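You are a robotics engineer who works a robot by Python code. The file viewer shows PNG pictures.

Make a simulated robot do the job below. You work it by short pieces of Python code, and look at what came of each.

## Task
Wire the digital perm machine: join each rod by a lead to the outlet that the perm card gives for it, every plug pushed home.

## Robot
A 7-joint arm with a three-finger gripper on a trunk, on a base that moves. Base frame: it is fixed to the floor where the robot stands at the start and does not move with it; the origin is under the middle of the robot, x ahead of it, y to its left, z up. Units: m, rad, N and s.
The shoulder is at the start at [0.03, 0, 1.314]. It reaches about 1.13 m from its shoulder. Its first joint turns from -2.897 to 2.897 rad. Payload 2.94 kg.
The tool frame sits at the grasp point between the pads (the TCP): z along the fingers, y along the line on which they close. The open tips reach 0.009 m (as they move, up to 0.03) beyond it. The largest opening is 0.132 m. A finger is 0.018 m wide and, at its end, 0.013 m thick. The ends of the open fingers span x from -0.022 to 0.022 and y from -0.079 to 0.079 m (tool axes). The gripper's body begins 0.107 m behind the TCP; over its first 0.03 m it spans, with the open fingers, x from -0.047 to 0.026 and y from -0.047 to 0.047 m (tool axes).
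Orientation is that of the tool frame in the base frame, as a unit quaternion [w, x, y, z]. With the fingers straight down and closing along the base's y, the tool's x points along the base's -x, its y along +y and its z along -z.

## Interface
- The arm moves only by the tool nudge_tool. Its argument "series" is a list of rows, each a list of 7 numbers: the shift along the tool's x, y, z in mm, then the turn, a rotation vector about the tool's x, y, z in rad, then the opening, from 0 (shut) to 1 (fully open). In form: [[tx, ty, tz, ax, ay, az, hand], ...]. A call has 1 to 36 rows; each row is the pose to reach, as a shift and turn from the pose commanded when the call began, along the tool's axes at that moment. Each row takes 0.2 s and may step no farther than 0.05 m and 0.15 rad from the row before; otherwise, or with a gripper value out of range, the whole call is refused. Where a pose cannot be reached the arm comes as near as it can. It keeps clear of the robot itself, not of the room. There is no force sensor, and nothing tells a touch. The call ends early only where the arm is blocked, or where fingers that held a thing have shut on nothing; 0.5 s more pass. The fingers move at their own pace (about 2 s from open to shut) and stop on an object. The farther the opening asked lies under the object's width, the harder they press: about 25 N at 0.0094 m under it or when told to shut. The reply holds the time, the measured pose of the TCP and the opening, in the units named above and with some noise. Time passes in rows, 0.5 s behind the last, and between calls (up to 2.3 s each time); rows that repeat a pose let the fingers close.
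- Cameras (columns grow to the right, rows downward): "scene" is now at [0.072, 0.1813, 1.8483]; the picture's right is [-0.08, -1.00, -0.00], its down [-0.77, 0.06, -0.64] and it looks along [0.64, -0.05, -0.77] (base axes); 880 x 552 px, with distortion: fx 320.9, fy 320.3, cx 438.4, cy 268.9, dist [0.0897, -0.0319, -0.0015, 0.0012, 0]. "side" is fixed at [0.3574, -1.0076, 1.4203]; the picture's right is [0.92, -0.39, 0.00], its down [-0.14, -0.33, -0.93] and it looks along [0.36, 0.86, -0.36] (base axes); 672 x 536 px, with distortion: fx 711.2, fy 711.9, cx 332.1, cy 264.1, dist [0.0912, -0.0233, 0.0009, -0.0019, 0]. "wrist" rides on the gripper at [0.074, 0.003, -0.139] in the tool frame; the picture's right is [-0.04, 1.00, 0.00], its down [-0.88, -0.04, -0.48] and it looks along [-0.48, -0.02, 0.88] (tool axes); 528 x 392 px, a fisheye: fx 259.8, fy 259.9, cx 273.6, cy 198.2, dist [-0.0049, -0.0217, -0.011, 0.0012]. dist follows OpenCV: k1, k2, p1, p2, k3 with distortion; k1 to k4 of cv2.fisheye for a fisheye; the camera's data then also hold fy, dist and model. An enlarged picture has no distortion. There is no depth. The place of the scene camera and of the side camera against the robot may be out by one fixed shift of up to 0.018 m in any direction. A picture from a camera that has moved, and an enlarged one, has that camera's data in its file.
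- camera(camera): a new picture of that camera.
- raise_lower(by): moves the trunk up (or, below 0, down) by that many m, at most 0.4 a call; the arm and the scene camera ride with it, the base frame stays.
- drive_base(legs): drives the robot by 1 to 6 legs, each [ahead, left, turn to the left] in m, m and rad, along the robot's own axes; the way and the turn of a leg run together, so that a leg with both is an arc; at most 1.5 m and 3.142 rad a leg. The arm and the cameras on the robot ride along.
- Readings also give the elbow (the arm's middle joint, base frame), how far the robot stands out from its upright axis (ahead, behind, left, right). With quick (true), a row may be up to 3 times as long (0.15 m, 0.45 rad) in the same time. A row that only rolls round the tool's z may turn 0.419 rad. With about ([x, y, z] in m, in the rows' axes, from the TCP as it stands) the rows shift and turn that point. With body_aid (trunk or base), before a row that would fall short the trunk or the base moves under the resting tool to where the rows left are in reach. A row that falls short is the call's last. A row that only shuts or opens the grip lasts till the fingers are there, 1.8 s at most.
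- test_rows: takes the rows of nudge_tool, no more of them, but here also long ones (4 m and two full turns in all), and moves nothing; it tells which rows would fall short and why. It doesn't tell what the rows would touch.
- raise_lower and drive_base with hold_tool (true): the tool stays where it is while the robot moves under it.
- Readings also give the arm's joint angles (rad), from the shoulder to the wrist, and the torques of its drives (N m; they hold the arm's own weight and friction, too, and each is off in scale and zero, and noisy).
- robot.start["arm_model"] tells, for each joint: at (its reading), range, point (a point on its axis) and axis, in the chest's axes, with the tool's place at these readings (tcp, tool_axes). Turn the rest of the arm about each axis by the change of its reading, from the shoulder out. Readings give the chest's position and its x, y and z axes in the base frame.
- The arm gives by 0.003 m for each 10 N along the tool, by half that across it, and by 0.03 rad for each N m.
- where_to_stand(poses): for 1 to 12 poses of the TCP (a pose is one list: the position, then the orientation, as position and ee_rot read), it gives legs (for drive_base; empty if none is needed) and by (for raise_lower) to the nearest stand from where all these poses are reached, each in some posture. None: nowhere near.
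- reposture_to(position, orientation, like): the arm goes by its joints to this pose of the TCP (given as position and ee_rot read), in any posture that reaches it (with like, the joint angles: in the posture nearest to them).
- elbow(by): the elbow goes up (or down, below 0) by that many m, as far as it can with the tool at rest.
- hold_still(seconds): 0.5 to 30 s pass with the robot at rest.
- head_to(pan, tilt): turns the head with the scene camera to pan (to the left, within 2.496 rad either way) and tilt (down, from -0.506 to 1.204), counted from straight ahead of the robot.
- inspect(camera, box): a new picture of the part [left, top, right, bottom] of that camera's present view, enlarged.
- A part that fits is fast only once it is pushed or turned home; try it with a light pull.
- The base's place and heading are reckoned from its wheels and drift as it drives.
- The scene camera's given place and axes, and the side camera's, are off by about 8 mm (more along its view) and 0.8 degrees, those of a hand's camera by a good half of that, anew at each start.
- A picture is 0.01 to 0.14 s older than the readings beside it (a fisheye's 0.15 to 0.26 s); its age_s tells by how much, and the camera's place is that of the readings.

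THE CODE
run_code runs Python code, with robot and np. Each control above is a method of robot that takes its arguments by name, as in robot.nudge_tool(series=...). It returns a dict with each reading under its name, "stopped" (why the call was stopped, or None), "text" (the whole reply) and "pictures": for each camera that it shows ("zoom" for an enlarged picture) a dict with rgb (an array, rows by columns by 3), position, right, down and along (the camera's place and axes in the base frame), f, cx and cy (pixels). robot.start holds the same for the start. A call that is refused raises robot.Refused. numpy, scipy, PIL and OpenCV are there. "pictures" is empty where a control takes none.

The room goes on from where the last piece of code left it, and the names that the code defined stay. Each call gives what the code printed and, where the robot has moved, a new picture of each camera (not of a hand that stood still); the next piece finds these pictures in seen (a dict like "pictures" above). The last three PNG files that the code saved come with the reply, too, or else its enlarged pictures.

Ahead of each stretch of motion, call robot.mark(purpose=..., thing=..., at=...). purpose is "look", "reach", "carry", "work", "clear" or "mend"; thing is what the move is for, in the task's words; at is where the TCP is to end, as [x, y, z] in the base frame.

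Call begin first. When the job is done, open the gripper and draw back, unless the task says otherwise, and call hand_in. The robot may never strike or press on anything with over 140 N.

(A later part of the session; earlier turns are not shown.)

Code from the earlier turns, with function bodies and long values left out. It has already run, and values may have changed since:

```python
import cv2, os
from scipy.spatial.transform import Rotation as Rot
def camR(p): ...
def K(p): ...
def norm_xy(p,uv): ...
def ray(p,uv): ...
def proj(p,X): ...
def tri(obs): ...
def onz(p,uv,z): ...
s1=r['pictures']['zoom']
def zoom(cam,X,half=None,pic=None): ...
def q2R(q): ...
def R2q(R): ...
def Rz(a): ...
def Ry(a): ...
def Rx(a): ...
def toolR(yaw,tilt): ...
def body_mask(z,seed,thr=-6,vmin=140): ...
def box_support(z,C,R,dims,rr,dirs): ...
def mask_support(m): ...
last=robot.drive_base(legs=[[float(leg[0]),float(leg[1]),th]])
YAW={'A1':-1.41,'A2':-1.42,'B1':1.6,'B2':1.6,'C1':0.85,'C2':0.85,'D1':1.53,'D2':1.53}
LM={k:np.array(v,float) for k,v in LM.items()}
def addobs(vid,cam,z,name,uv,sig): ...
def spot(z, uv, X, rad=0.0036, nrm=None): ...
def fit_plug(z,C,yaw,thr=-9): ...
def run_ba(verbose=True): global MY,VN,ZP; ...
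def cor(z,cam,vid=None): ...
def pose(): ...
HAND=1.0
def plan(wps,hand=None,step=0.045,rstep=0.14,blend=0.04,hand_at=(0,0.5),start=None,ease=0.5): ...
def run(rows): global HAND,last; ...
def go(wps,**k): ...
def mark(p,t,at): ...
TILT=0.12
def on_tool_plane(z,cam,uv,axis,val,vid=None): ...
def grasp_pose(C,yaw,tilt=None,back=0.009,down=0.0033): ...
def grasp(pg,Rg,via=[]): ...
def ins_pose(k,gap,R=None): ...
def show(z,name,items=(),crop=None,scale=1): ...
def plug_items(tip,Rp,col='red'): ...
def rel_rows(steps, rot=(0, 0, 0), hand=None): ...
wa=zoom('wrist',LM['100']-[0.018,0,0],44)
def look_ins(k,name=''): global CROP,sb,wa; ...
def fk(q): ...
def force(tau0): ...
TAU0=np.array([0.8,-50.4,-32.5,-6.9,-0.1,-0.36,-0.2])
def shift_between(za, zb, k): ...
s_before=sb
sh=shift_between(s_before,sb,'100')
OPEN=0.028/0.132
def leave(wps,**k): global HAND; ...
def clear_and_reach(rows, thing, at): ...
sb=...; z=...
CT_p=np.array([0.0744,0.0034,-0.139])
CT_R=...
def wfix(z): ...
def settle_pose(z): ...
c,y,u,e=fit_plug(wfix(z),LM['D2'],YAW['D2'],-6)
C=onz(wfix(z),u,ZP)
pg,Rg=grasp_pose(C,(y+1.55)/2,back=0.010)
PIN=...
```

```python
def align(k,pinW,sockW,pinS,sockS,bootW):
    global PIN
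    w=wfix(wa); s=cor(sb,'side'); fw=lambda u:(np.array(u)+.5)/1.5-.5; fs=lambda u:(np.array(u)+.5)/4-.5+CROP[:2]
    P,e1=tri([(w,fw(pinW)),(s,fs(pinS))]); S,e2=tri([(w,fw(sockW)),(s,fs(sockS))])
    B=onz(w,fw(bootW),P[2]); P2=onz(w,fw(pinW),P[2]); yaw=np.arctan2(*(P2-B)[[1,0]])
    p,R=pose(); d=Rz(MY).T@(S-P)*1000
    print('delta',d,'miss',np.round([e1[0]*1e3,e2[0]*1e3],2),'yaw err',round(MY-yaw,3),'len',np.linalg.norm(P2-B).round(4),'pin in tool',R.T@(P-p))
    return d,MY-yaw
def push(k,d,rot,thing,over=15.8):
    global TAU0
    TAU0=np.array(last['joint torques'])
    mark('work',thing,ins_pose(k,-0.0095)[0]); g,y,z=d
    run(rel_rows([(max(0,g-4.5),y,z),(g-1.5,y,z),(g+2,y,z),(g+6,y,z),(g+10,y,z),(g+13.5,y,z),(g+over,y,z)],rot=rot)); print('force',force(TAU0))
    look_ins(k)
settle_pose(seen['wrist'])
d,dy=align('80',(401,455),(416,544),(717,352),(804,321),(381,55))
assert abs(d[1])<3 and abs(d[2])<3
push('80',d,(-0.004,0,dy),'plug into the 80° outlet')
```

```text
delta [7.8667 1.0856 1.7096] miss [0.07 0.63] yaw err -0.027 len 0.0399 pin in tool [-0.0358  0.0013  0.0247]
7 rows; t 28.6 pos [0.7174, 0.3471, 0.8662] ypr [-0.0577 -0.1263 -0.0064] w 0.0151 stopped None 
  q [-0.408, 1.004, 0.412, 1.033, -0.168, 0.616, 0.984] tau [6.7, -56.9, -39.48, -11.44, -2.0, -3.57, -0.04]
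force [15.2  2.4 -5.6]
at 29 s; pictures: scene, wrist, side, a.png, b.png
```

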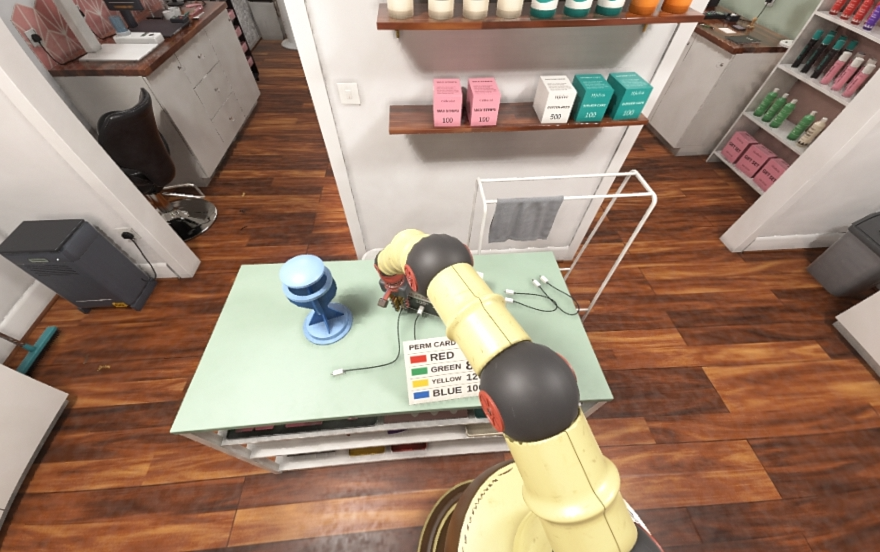

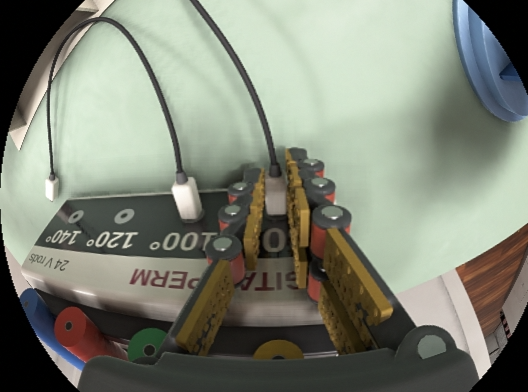

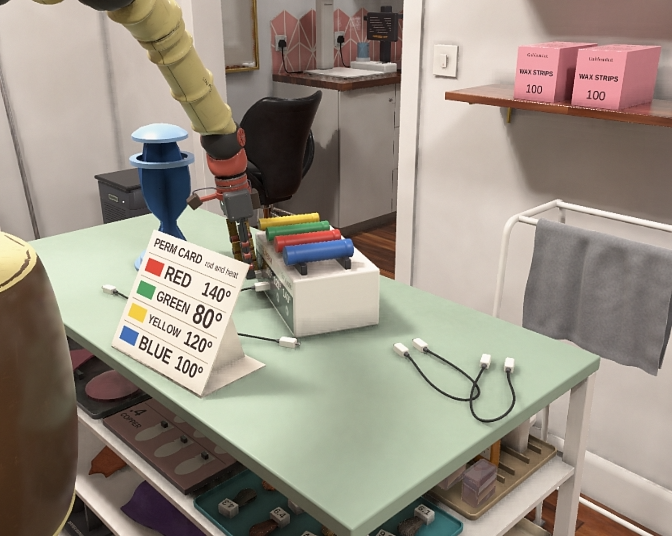

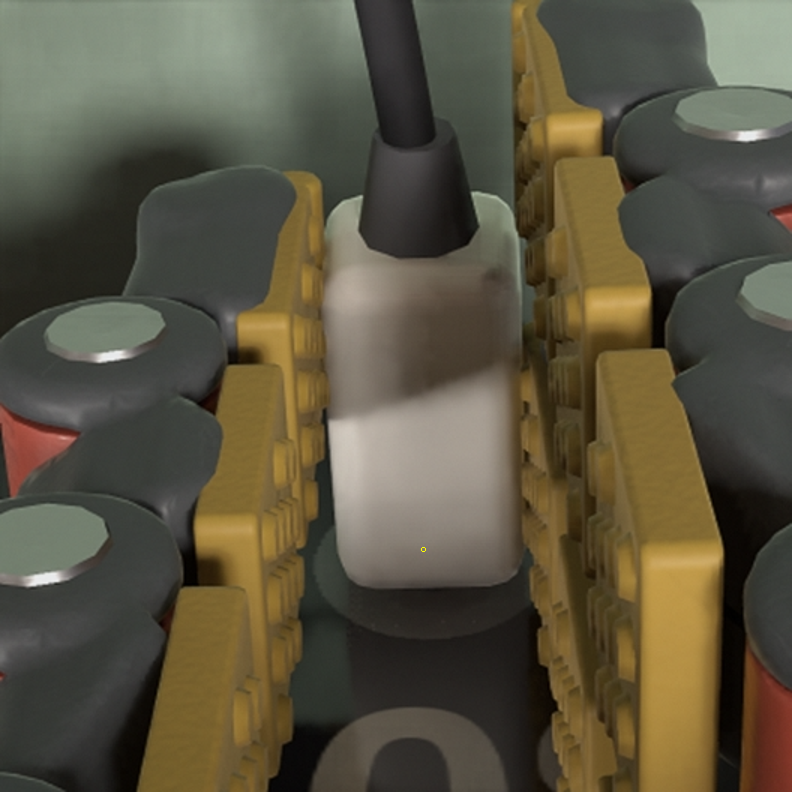

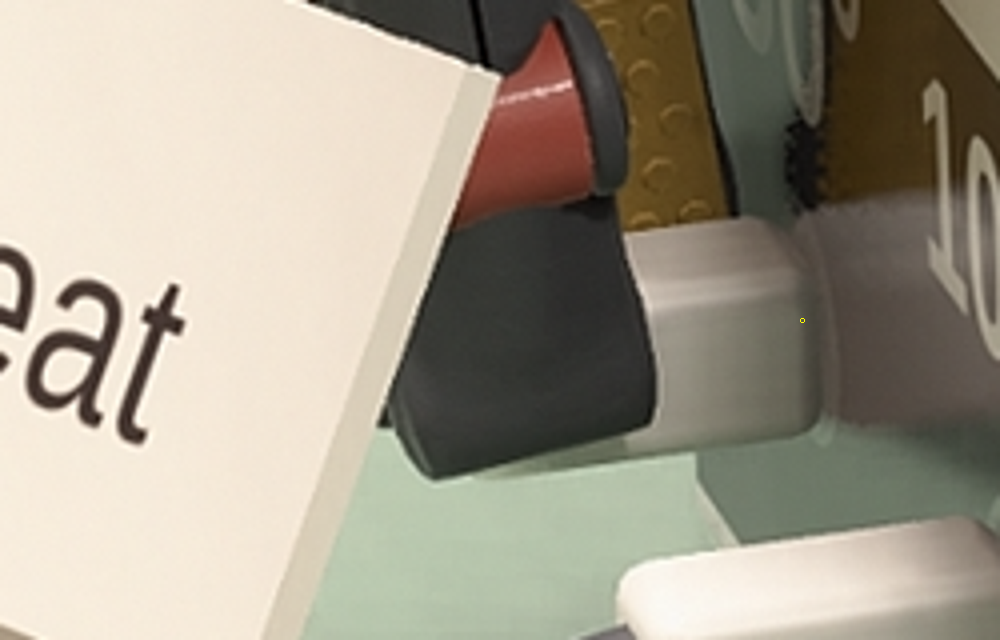

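```python
s_before=sb
run(rel_rows([(2.5,0,0.5)])); print(force(TAU0)); look_ins('80'); print(shift_between(s_before,sb,'80'))
```

```text
1 rows; t 29.0 pos [0.7175, 0.347, 0.8663] ypr [-0.0558 -0.1222 -0.0046] w 0.0151 stopped None 
  q [-0.407, 1.007, 0.408, 1.03, -0.161, 0.621, 0.972] tau [8.65, -59.5, -41.67, -12.68, -2.58, -4.45, 0.0]
[19.4  2.8 -5.6]
(np.float64(0.0), np.int64(-1), 0.99)
at 29 s; pictures: scene, wrist, side, a.png, b.png
```

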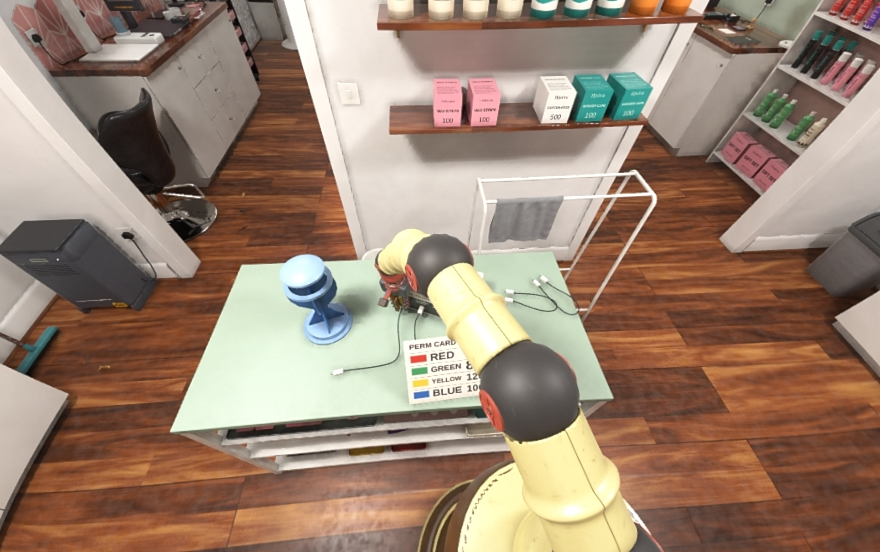

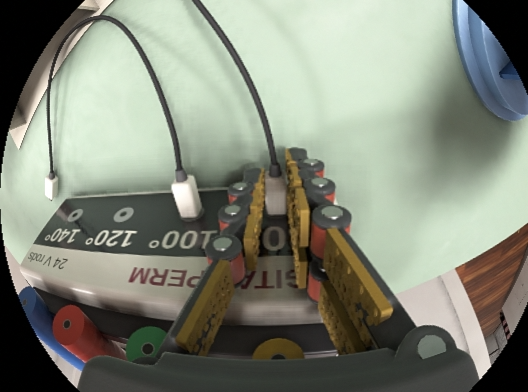

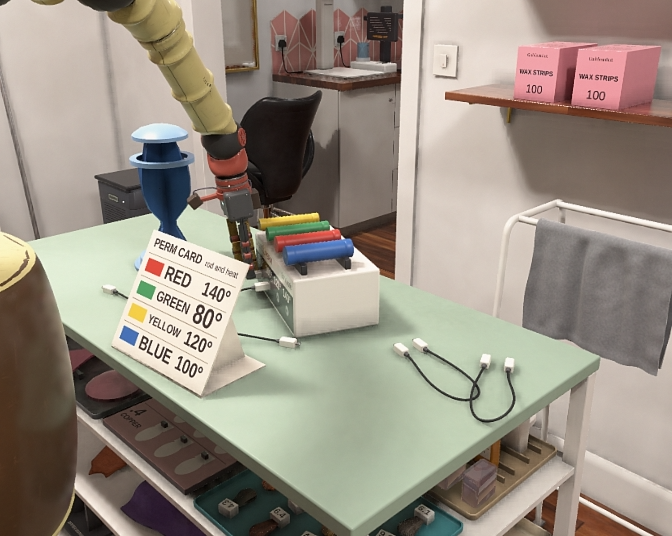

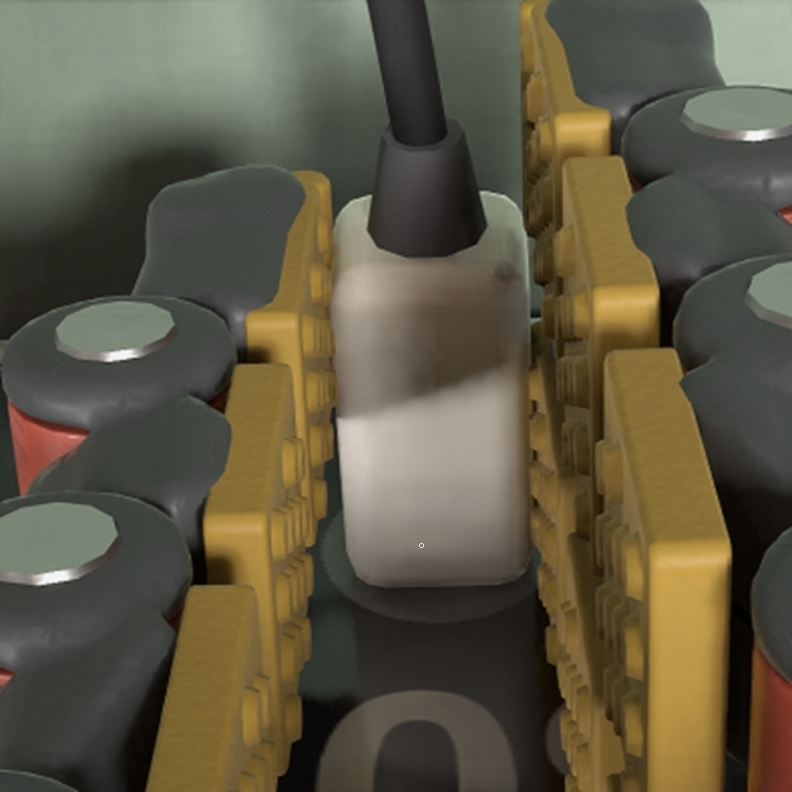

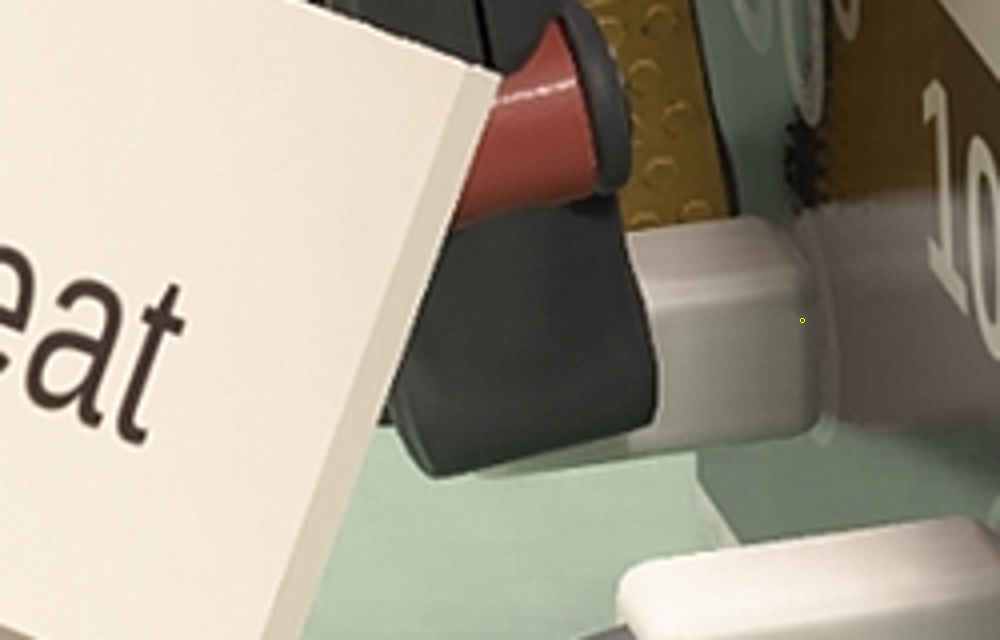

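```python
def pull(k,back=9.5):
    global sb
    s0=zoom('side',LM[k]-[0.02,0,-0.008],50)
    run(rel_rows([(-back*0.55,0,0),(-back,0,0)])); f=force(TAU0)
    sb=zoom('side',LM[k]-[0.02,0,-0.008],50); sh=shift_between(s0,sb,k); print('pull',f,sh)
    return abs(sh[0])<0.7
sc_=cor(seen['scene'],'scene'); C=onz(sc_,(338,372),ZP)
z=zoom('scene',C+[0,0,0.015],40); c,y,u,e=fit_plug(cor(z,'scene'),C,2.0,-6); C=onz(cor(z,'scene'),u,ZP); print(C,y,e)
if pull('80',12):
    pg,Rg=grasp_pose(C,y,back=0.01)
    rows=leave([((0.675,0.36,0.945),toolR(0.15,TILT)),((0.49,0.425,0.935),toolR(y-0.2,TILT)),(pg+[0,0,0.035],Rg)])
    clear_and_reach(rows,'free plug of the lead for the green rod',pg)
    s2=zoom('side',C,50)
    sb=zoom('side',LM['100']-[0.02,0,-0.008],50)
```

```text
[0.4463 0.4622 0.8158] 2.1214876348965275 0.8177471133884486
2 rows; t 29.7 pos [0.717, 0.347, 0.8658] ypr [-0.0582 -0.1402  0.0001] w 0.0151 stopped None 
  q [-0.417, 0.984, 0.426, 1.051, -0.19, 0.592, 1.011] tau [-0.51, -55.19, -33.46, -7.23, 0.34, 0.22, -0.32]
pull [-3.8 -0.9  3.8] (np.float64(-0.32), np.int64(0), 0.98)
1 rows; t 30.9 pos [0.7147, 0.346, 0.8668] ypr [-0.058  -0.1402 -0.0019] w 0.0283 stopped None 
  q [-0.419, 0.997, 0.391, 1.082, -0.194, 0.585, 1.018] tau [0.78, -55.41, -33.52, -7.39, -0.23, -0.6, -0.13]
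19 rows; t 35.2 pos [0.456, 0.4516, 0.8697] ypr [ 2.1198 -0.1179  0.0065] w 0.0283 stopped None 
  q [-0.724, 0.85, 0.503, 1.23, 0.222, 0.504, -1.208] tau [1.18, -50.64, -31.32, -6.5, 0.19, -0.31, -0.24]
at 35 s; pictures: scene, wrist, side, 157_zoom.png, 162_zoom.png, 164_zoom.png
```

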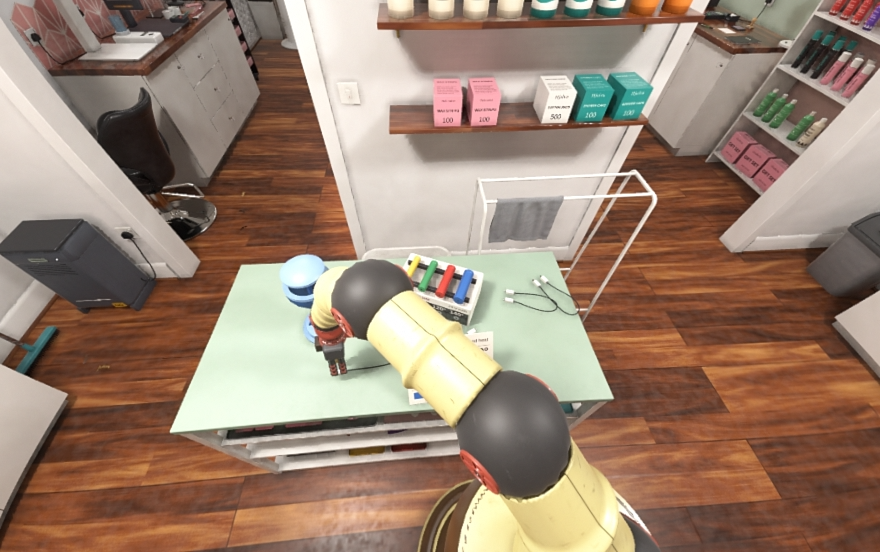

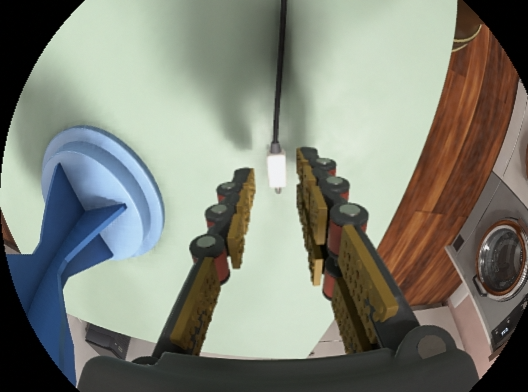

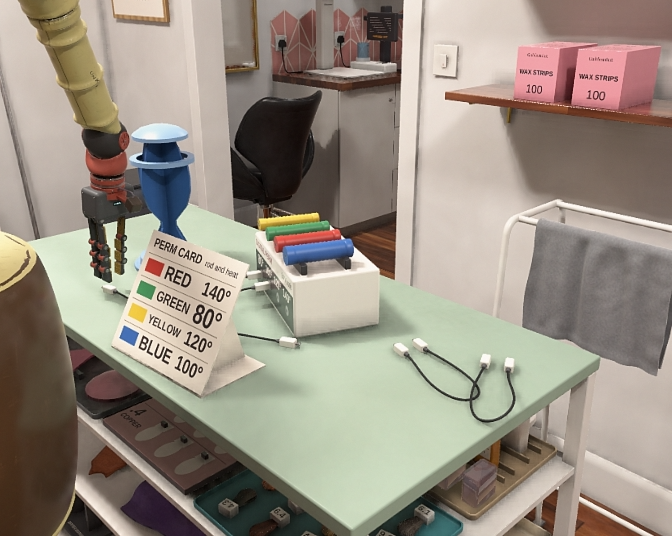

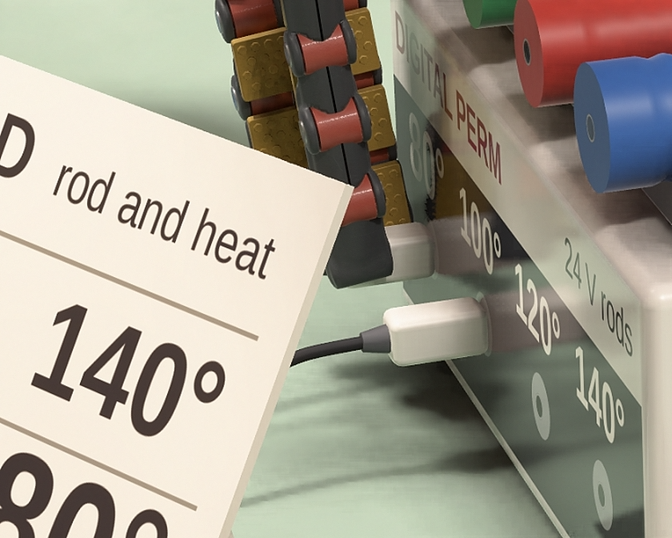

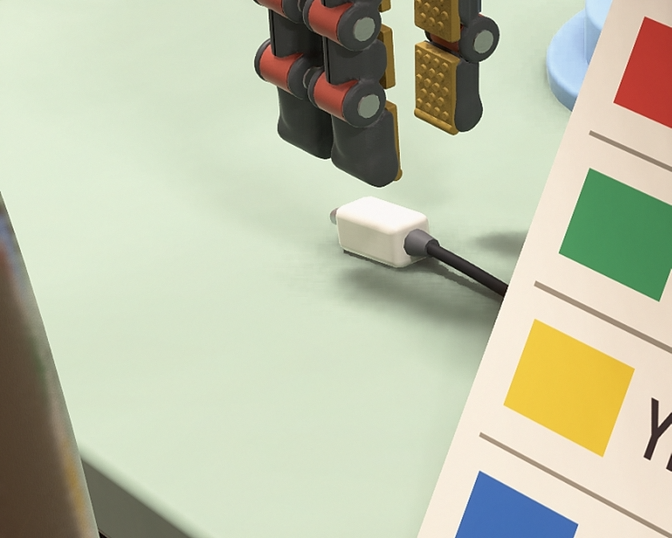

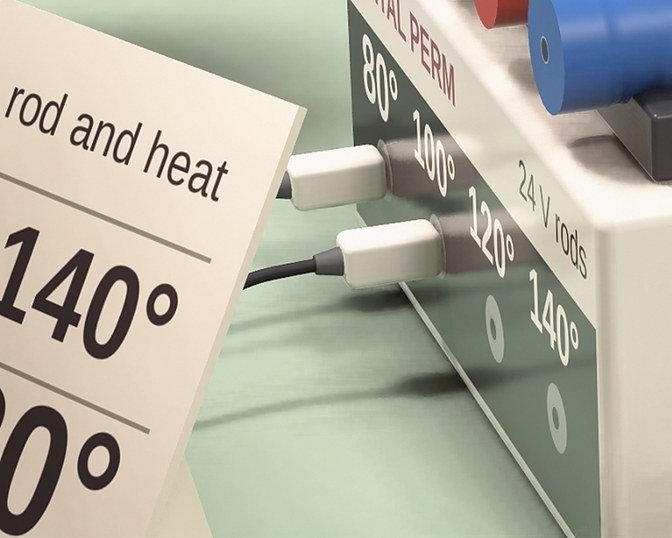

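```python
def locate(C,y):
    settle_pose(seen['wrist'])
    z=zoom('wrist',C,pic=seen['wrist']); c,y2,u,e=fit_plug(wfix(z),C,y,-6); C2=onz(wfix(z),u,ZP); print('plug',C2,round(y2,3),'was',C,round(y,3),'fit',round(e,2))
    assert np.linalg.norm(C2-C)<0.006 and abs(y2-y)<0.12 and e<3
    return C2,y2+0.004
C,y=locate(C,y)
pg,Rg=grasp_pose(C,y,back=0.010,down=0.004)
mark('reach','free plug of the lead for the green rod',pg); grasp(pg,Rg)
if 0.014<last['gripper_width']<0.0165:
    PIN=np.array([-0.036,0.001,0.024]); p,R=pose()
    pi,Ri=ins_pose('g',0.009,toolR(MY,TILT+0.01))
    rows=plan([(p+[0.02,-0.005,0.04],toolR(y-0.12,TILT)),((0.56,0.42,0.94),toolR(1.1,TILT)),((0.65,0.35,0.972),toolR(0.25,TILT)),(pi+[-0.025,0.004,0.0],Ri),(pi,Ri)],step=0.035,blend=0.025)
    mark('carry','lead to the green rod',pi); run(rows); print(pi)
```

```text
plug [0.4466 0.4629 0.8158] 2.143 was [0.4463 0.4622 0.8158] 2.121 fit 1.48
4 rows; t 37.0 pos [0.4541, 0.4506, 0.835] ypr [ 2.1455 -0.1201 -0.003 ] w 0.0151 stopped None 
  q [-0.728, 0.909, 0.515, 1.192, 0.23, 0.464, -1.241] tau [0.91, -51.37, -31.56, -6.54, 0.13, -0.25, -0.19]
18 rows; t 41.1 pos [0.697, 0.2823, 0.9765] ypr [-0.0464 -0.126   0.0049] w 0.0151 stopped None 
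  q [-0.361, 0.67, 0.468, 1.333, -0.159, 0.578, 0.92] tau [0.78, -48.27, -33.57, -7.81, -0.14, -0.38, -0.22]
[0.6953 0.2812 0.9765]
at 41 s; pictures: scene, wrist, side, 166_zoom.png
```

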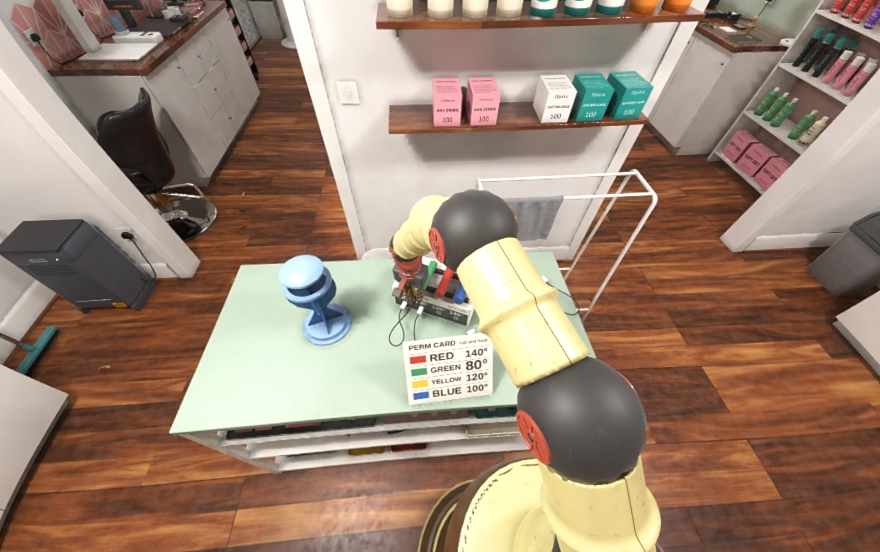

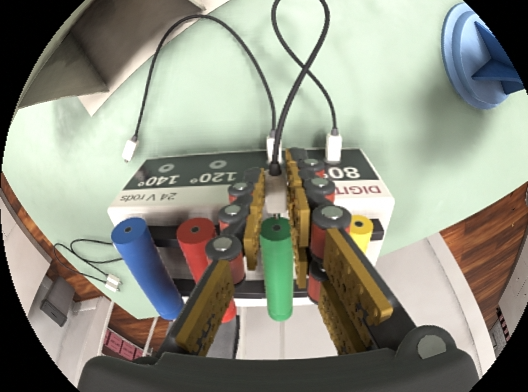

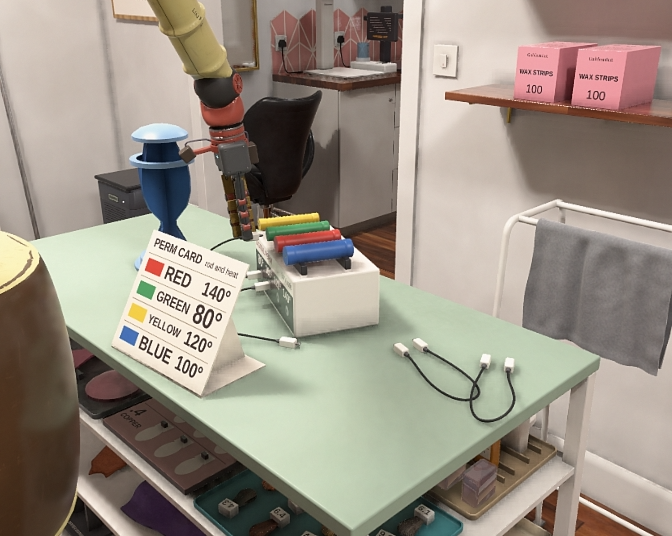

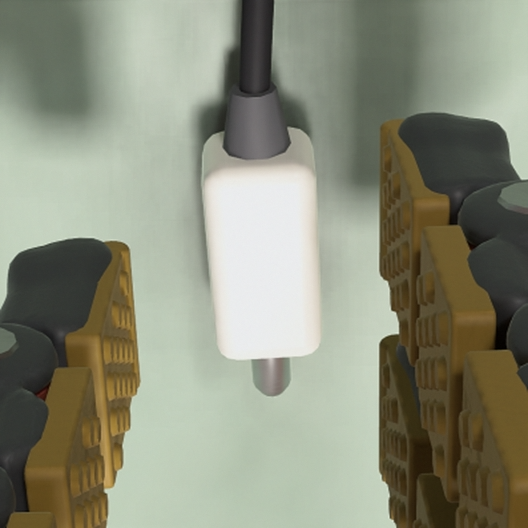

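```python
look_ins('g')
```

```text
at 41 s; pictures: a.png, b.png
```

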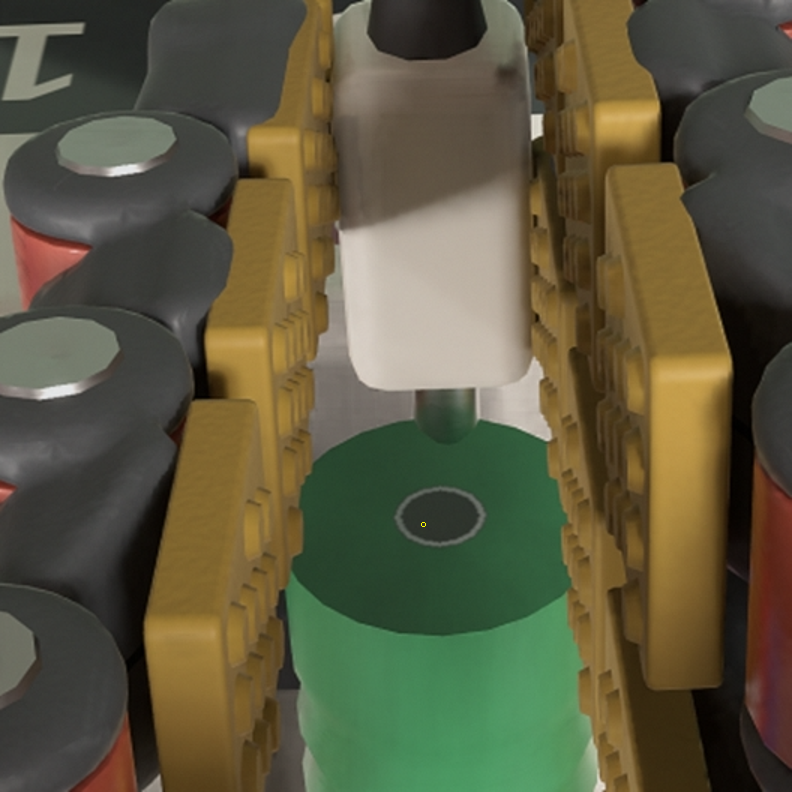

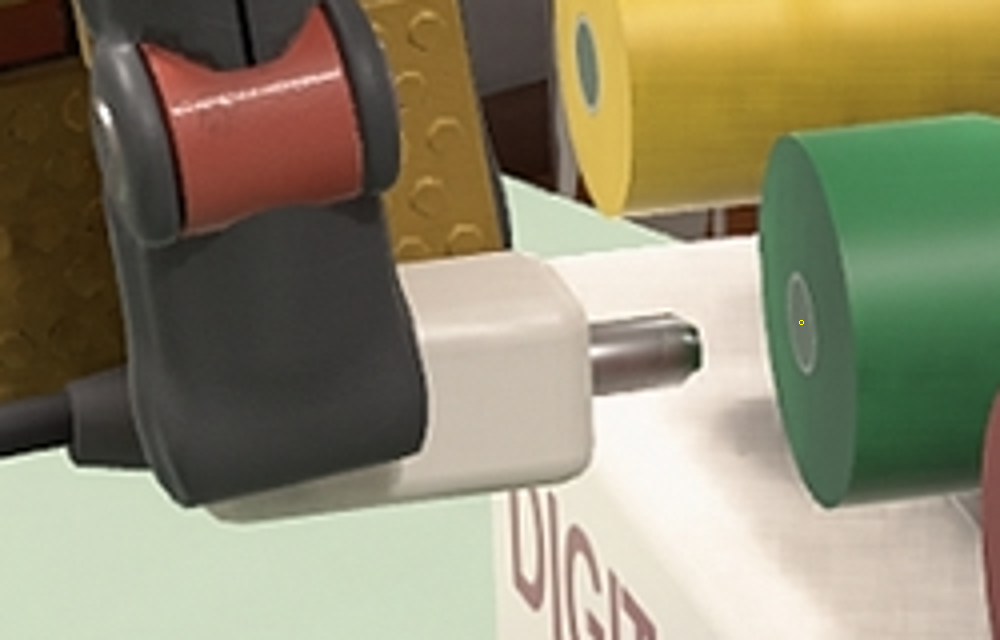

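```python
settle_pose(seen['wrist'])
d,dy=align('g',(447,434),(440.5,516),(696,348),(802,323),(427,34))
assert abs(d[1])<3 and abs(d[2])<3
push('g',d,(-0.003,0,dy),'plug into the green rod')
```

```text
delta [ 8.0099 -0.8432  1.379 ] miss [0.35 0.21] yaw err -0.009 len 0.0397 pin in tool [-0.0355  0.0013  0.0256]
7 rows; t 42.6 pos [0.7154, 0.2816, 0.9768] ypr [-0.0503 -0.114   0.0029] w 0.0151 stopped None 
  q [-0.335, 0.707, 0.445, 1.288, -0.131, 0.614, 0.873] tau [7.41, -52.8, -39.68, -11.41, -2.13, -2.83, -0.08]
force [13.8 -1.4 -1. ]
at 43 s; pictures: scene, wrist, side, a.png, b.png
```

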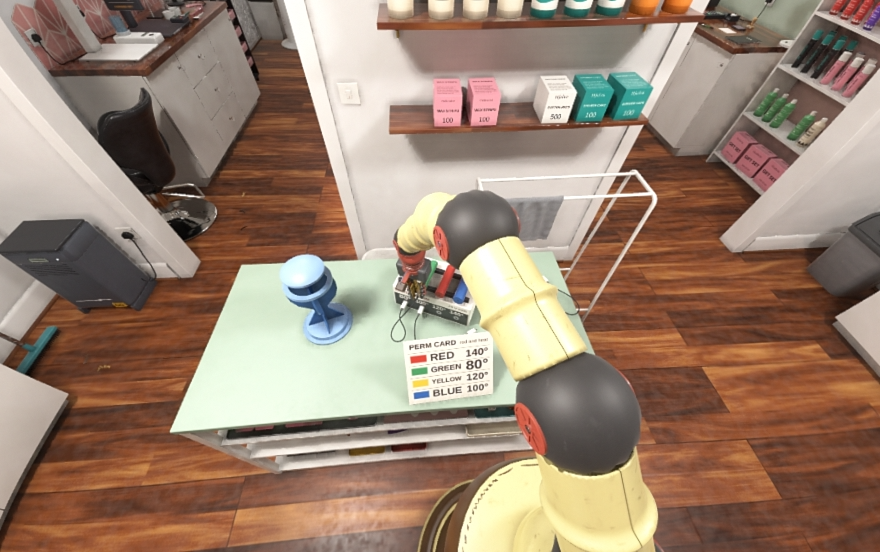

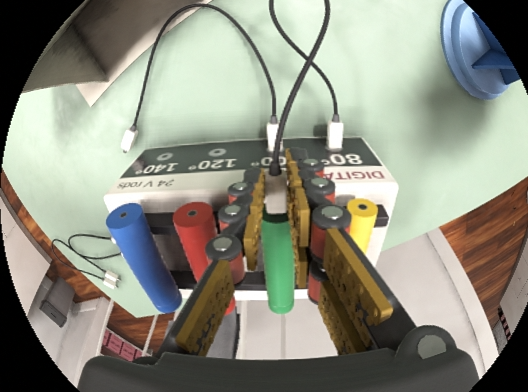

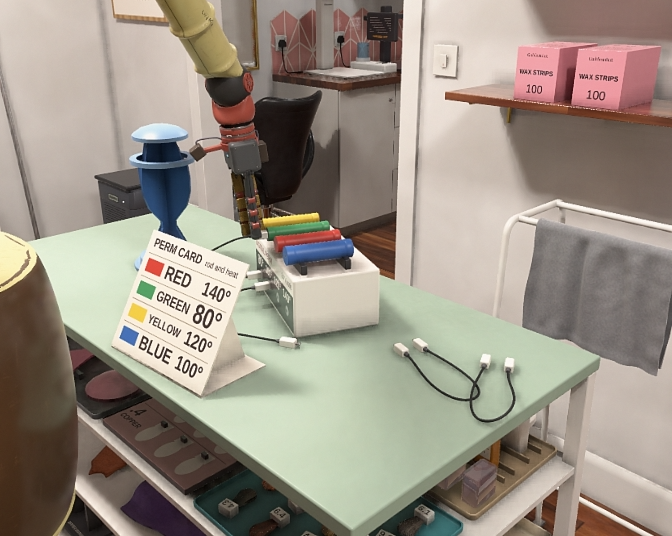

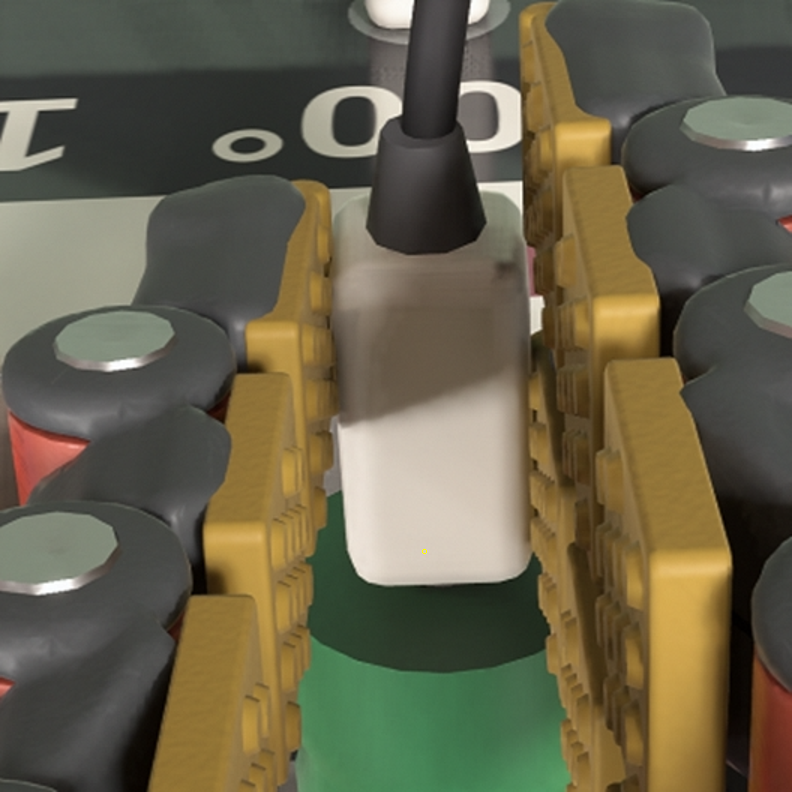

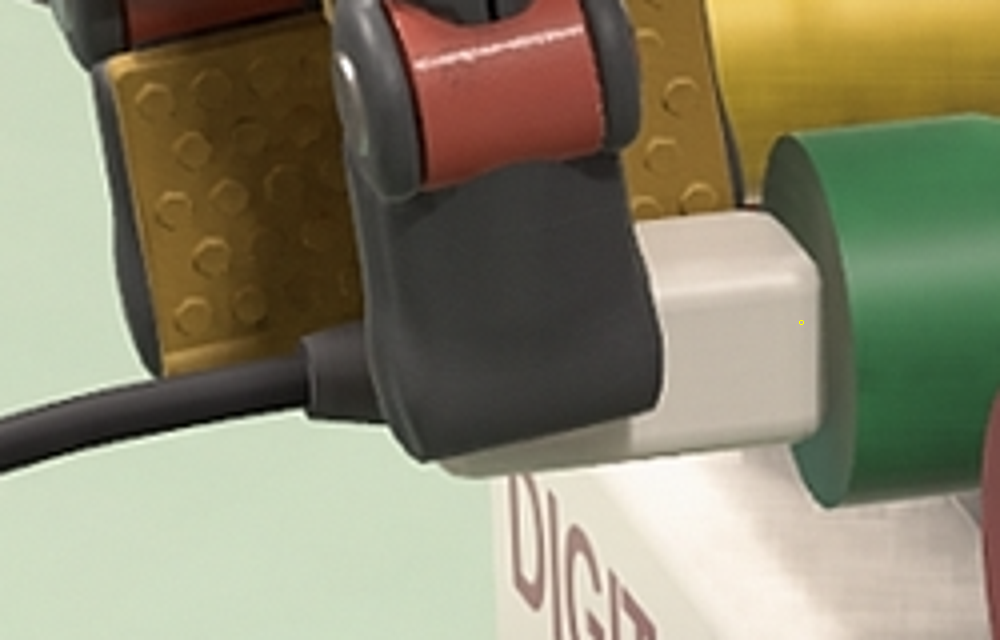

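```python
if pull('g'):
    C,y=LM['C1'],0.86
    pg,Rg=grasp_pose(C,y,back=0.01)
    rows=leave([((0.74,0.22,1.06),toolR(0.05,TILT)),((0.88,0.02,1.04),toolR(0.55,TILT)),(pg+[-0.01,0.01,0.08],Rg),(pg+[0,0,0.035],Rg)])
    clear_and_reach(rows,'plug of the lead for the yellow rod',pg)
    s2=zoom('side',C,50)
    sb=zoom('side',[0.70,0.15,0.88],90)
    sa=zoom('scene',[0.68,0.2,0.87],60)
```

```text
2 rows; t 43.2 pos [0.715, 0.2817, 0.9764] ypr [-0.0545 -0.1299  0.0055] w 0.0151 stopped None 
  q [-0.344, 0.695, 0.454, 1.3, -0.154, 0.595, 0.902] tau [0.52, -47.41, -31.65, -6.62, 0.38, 1.44, -0.3]
pull [-5.9 -3.4  4.8] (np.float64(0.0), np.int64(1), 0.99)
1 rows; t 44.3 pos [0.713, 0.2813, 0.9778] ypr [-0.0522 -0.1261  0.0013] w 0.0283 stopped None 
  q [-0.347, 0.693, 0.454, 1.302, -0.155, 0.6, 0.908] tau [0.82, -49.76, -33.58, -7.64, -0.06, -0.41, -0.2]
16 rows; t 48.6 pos [0.998, -0.119, 0.8722] ypr [ 0.8575 -0.1138 -0.0014] w 0.0283 stopped None 
  q [0.358, 1.236, 0.248, 0.747, 0.112, 0.829, -0.909] tau [0.86, -60.66, -36.34, -9.17, 0.16, -0.45, -0.16]
at 49 s; pictures: scene, wrist, side, 189_zoom.png, 191_zoom.png, 193_zoom.png
```

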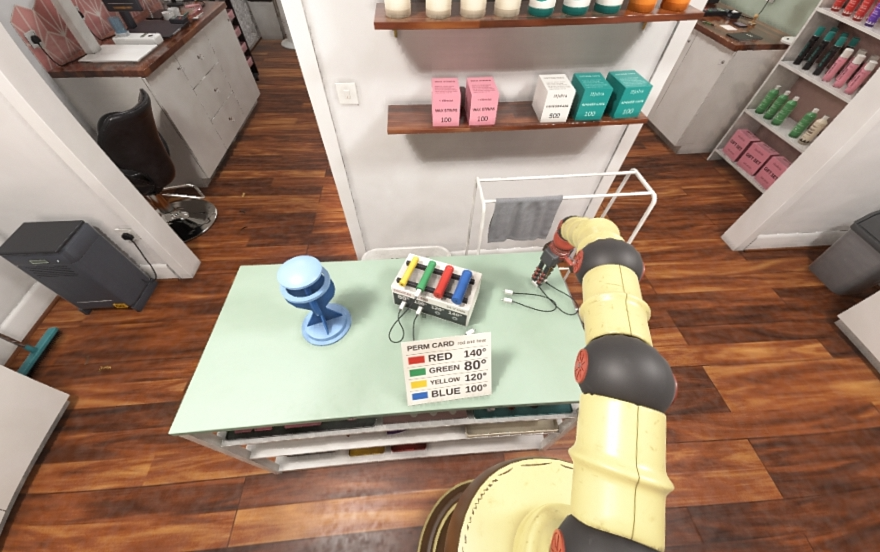

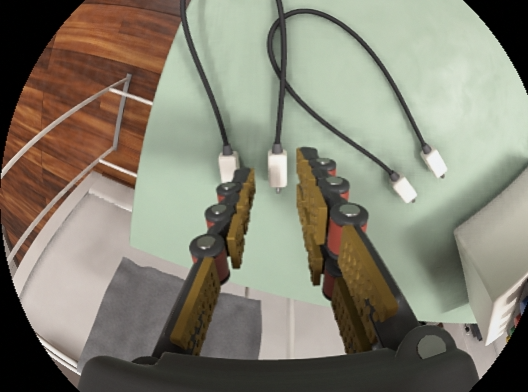

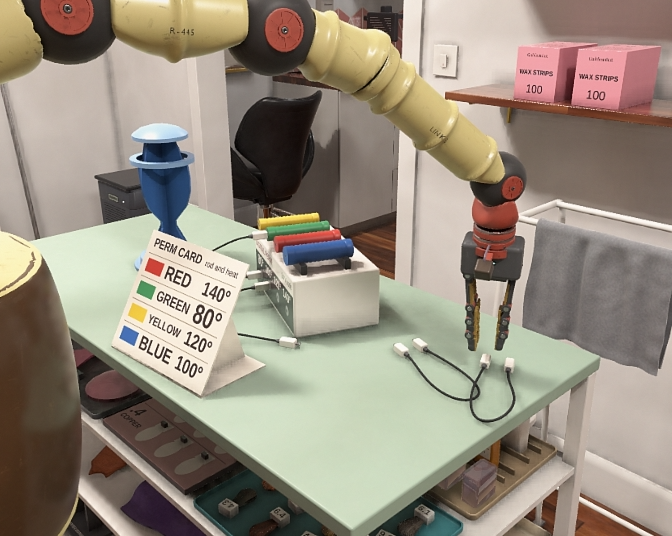

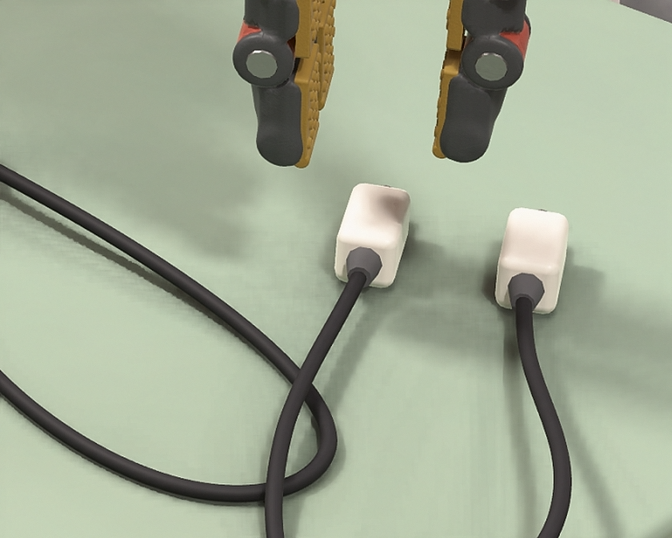

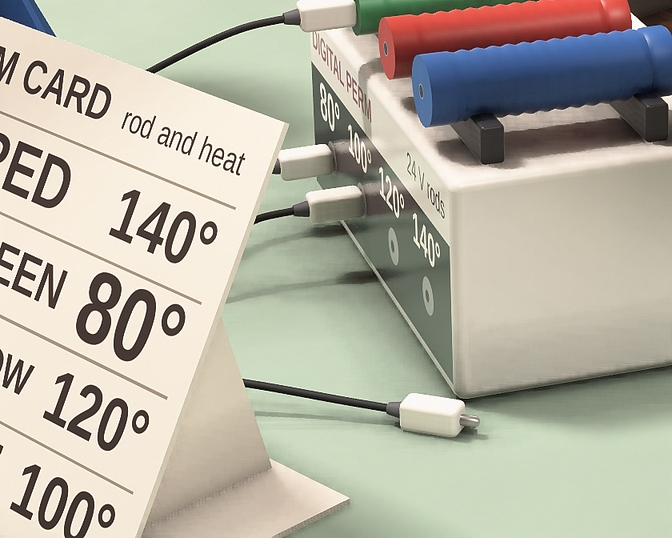

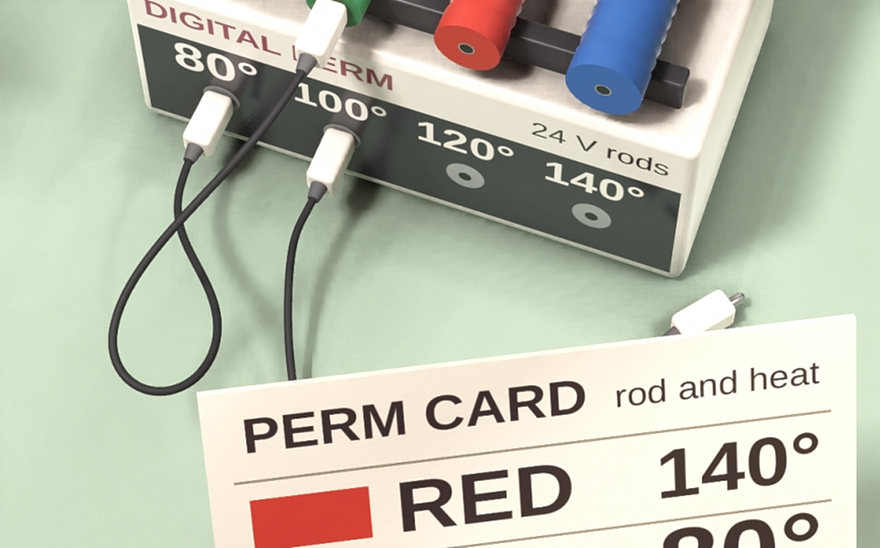

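```python
C,y=locate(C,y)
pg,Rg=grasp_pose(C,y,back=0.010,down=0.0037)
mark('reach','plug of the lead for the yellow rod',pg); grasp(pg,Rg)
if 0.014<last['gripper_width']<0.0165:
    p,R=pose()
    pi,Ri=ins_pose('120',0.009,toolR(MY,TILT+0.01))
    rows=plan([(p+[0.0,0.015,0.15],toolR(y,TILT)),((0.995,-0.085,1.24),toolR(0.8,TILT)),((0.89,-0.10,1.245),toolR(0.25,TILT))],step=0.04,blend=0.04)
    t=robot.test_rows(series=rows)['text']; print(t)
    if 'every row' in t:
        mark('carry','lead to the 120° outlet',pi); run(rows)
```

```text
plug [ 1.0051 -0.1058  0.8158] 0.94 was [ 1.0072 -0.1073  0.8158] 0.86 fit 3.6
Traceback (most recent call last):
  File "code29", line 2, in <module>
    C,y=locate(C,y)
        ~~~~~~^^^^^
  File "code25", line 5, in locate
    assert np.linalg.norm(C2-C)<0.006 and abs(y2-y)<0.12 and e<3
           ^^^^^^^^^^^^^^^^^^^^^^^^^^^^^^^^^^^^^^^^^^^^^^^^^^^^^
AssertionError
at 49 s; pictures: 195_zoom.png
```

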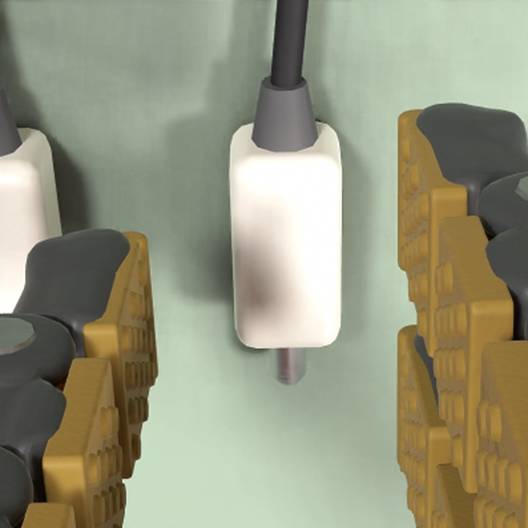

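```python
z=zoom('wrist',C,pic=seen['wrist'])
def by_points(z,pin,boot):
    P=onz(wfix(z),pin,ZP);B=onz(wfix(z),boot,ZP);d=(P-B)/np.linalg.norm(P-B)
    C=((P-0.0245*d)+(B+0.015*d))/2; y=np.arctan2(d[1],d[0]); print('plug',C,round(y,3),'len',np.linalg.norm(P-B).round(4)); return C,y
C,y=by_points(z,(290,379),(284.5,134))
assert abs(y-0.86)<0.04
pg,Rg=grasp_pose(C,y,back=0.010,down=0.0037)
mark('reach','plug of the lead for the yellow rod',pg); grasp(pg,Rg)
if 0.014<last['gripper_width']<0.0165:
    p,R=pose()
    pi,Ri=ins_pose('120',0.009,toolR(MY,TILT+0.01))
    rows=plan([(p+[0.0,0.015,0.15],toolR(y,TILT)),((0.995,-0.085,1.24),toolR(0.8,TILT)),((0.89,-0.10,1.245),toolR(0.25,TILT))],step=0.04,blend=0.04)
    t=robot.test_rows(series=rows)['text']; print(t)
    if 'every row' in t:
        mark('carry','lead to the 120° outlet',pi); run(rows)
```

```text
plug [ 1.0042 -0.1075  0.8158] 0.848 len 0.0395
4 rows; t 50.5 pos [0.9986, -0.12, 0.8349] ypr [ 0.8525 -0.1215  0.0063] w 0.0152 stopped None 
  q [0.361, 1.332, 0.202, 0.717, 0.131, 0.81, -0.918] tau [0.95, -59.85, -36.08, -9.4, 0.13, -0.26, -0.19]
every row is in reach
16 rows; t 54.2 pos [0.8856, -0.0972, 1.243] ypr [ 0.2454 -0.1201 -0.0068] w 0.0152 stopped None 
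  q [0.298, 0.463, 0.248, 1.311, 0.019, 0.995, -0.169] tau [0.76, -45.93, -34.59, -10.46, -0.06, -0.68, -0.2]
at 54 s; pictures: scene, wrist, side, 196_zoom.png
```

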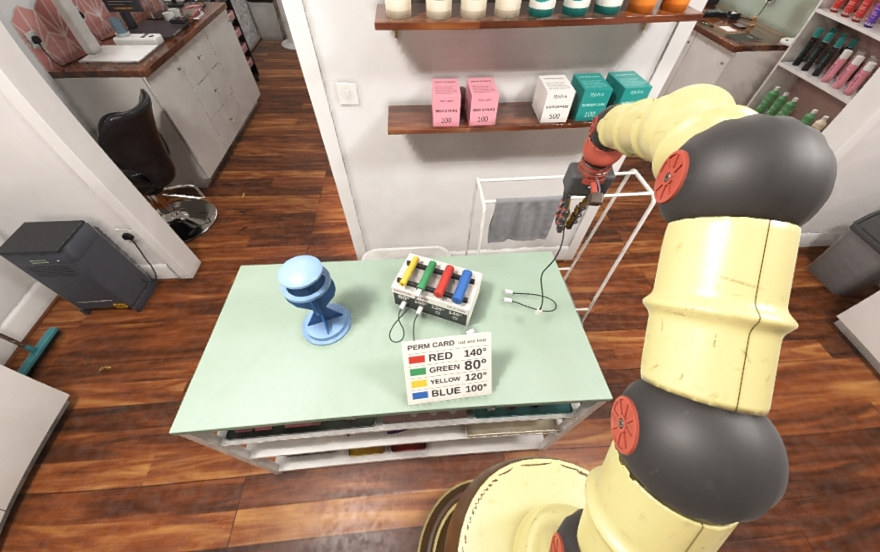

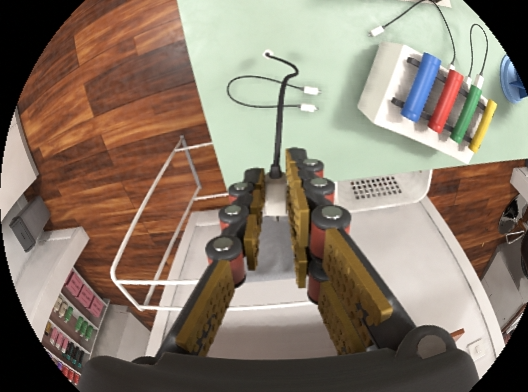

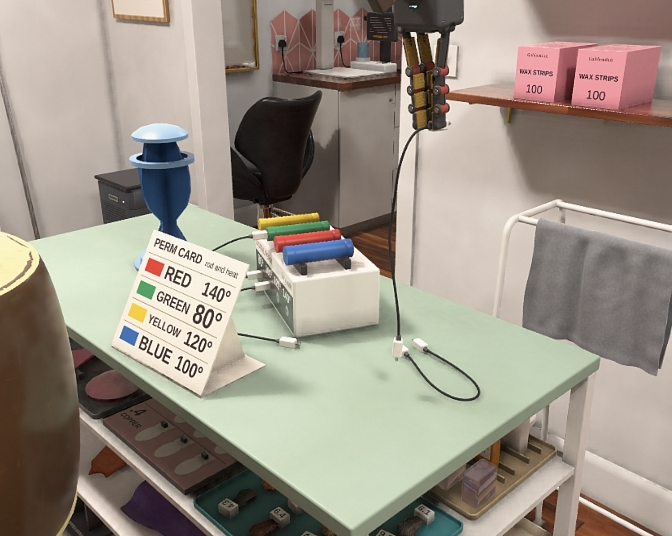

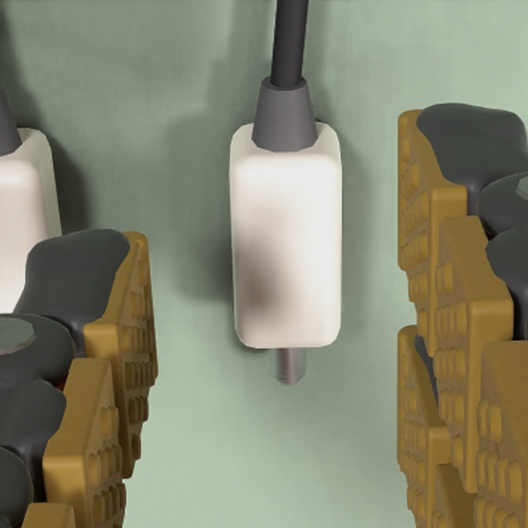

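```python
print('hanging plug',tri([(cor(seen['scene'],'scene'),(538,311)),(cor(seen['side'],'side'),(398,349))]))
print('card TR',tri([(cor(sa,'scene'),(856,314)),(cor(sb,'side'),(289,122))]))
TR=tri([(cor(sa,'scene'),(856,314)),(cor(sb,'side'),(289,122))])[0]
TL=onz(cor(sa,'scene'),(197,391),TR[2]); print('TL',TL)
p0=np.array(robot.start['position']);Rs=q2R(robot.start['ee_rot'])
for u,yy in [((102,106),0.017),((130,152),-0.011),((146,81),-0.011),((172,128),-0.011),((429,190),-0.02),((396,208),-0.047),((283,214),-0.047)]:
    o,d=ray(cor(s1,'side'),u); o=Rs.T@(o-p0); d=Rs.T@d; print(u,o+d*(yy-o[1])/d[1])
for k in('120','140'):
    yy=LM[k][1]-0.008; print(k,'card x',TR[0]+(TL[0]-TR[0])*(yy-TR[1])/(TL[1]-TR[1]),ins_pose(k,0.009)[0])
```

```text
hanging plug (array([ 0.8328, -0.12  ,  0.8804]), [0.0003971946205548026, 0.00039719462055469483])
card TR (array([0.6349, 0.0214, 1.0027]), [0.0007010391555429094, 0.0007010391555428429])
TL [0.5246 0.2575 1.0027]
(102, 106) [ 0.0926  0.017  -0.1661]
(130, 152) [ 0.0849 -0.011  -0.1487]
(146, 81) [ 0.0746 -0.011  -0.1783]
(172, 128) [ 0.0661 -0.011  -0.1581]
(429, 190) [-0.0448 -0.02   -0.1265]
(396, 208) [-0.0231 -0.047  -0.1233]
(283, 214) [ 0.0267 -0.047  -0.1235]
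120 card x 0.5481383016019078 [0.6927 0.2163 0.8669]
140 card x 0.5784569453855746 [0.6896 0.1514 0.8669]
at 54 s; pictures: none, as the robot has not moved
```

```python
PIN=np.array([-0.0362,0.001,0.0242])
pi,Ri=ins_pose('120',0.009,toolR(MY,TILT+0.01))
rows=plan([((0.855,-0.09,1.20),toolR(0.3,TILT)),((0.79,0.0,1.09),toolR(0.2,TILT)),((0.685,0.10,0.985),Ri),((0.682,0.195,0.92),Ri),(pi+[-0.005,-0.002,0.012],Ri),(pi,Ri)],step=0.032,blend=0.03)
t=robot.test_rows(series=rows)['text']; print(t)
if 'every row' in t:
    mark('carry','lead to the 120° outlet',pi); run(rows); print(pi)
```

```text
every row is in reach
19 rows; t 59.2 pos [0.6943, 0.2151, 0.8675] ypr [-0.0462 -0.1342  0.0011] w 0.0152 stopped None 
  q [-0.286, 0.75, 0.592, 1.332, -0.241, 0.367, 0.937] tau [0.98, -48.18, -30.6, -5.9, -0.14, -0.59, -0.1]
[0.6923 0.2163 0.8667]
at 59 s; pictures: scene, wrist, side
```

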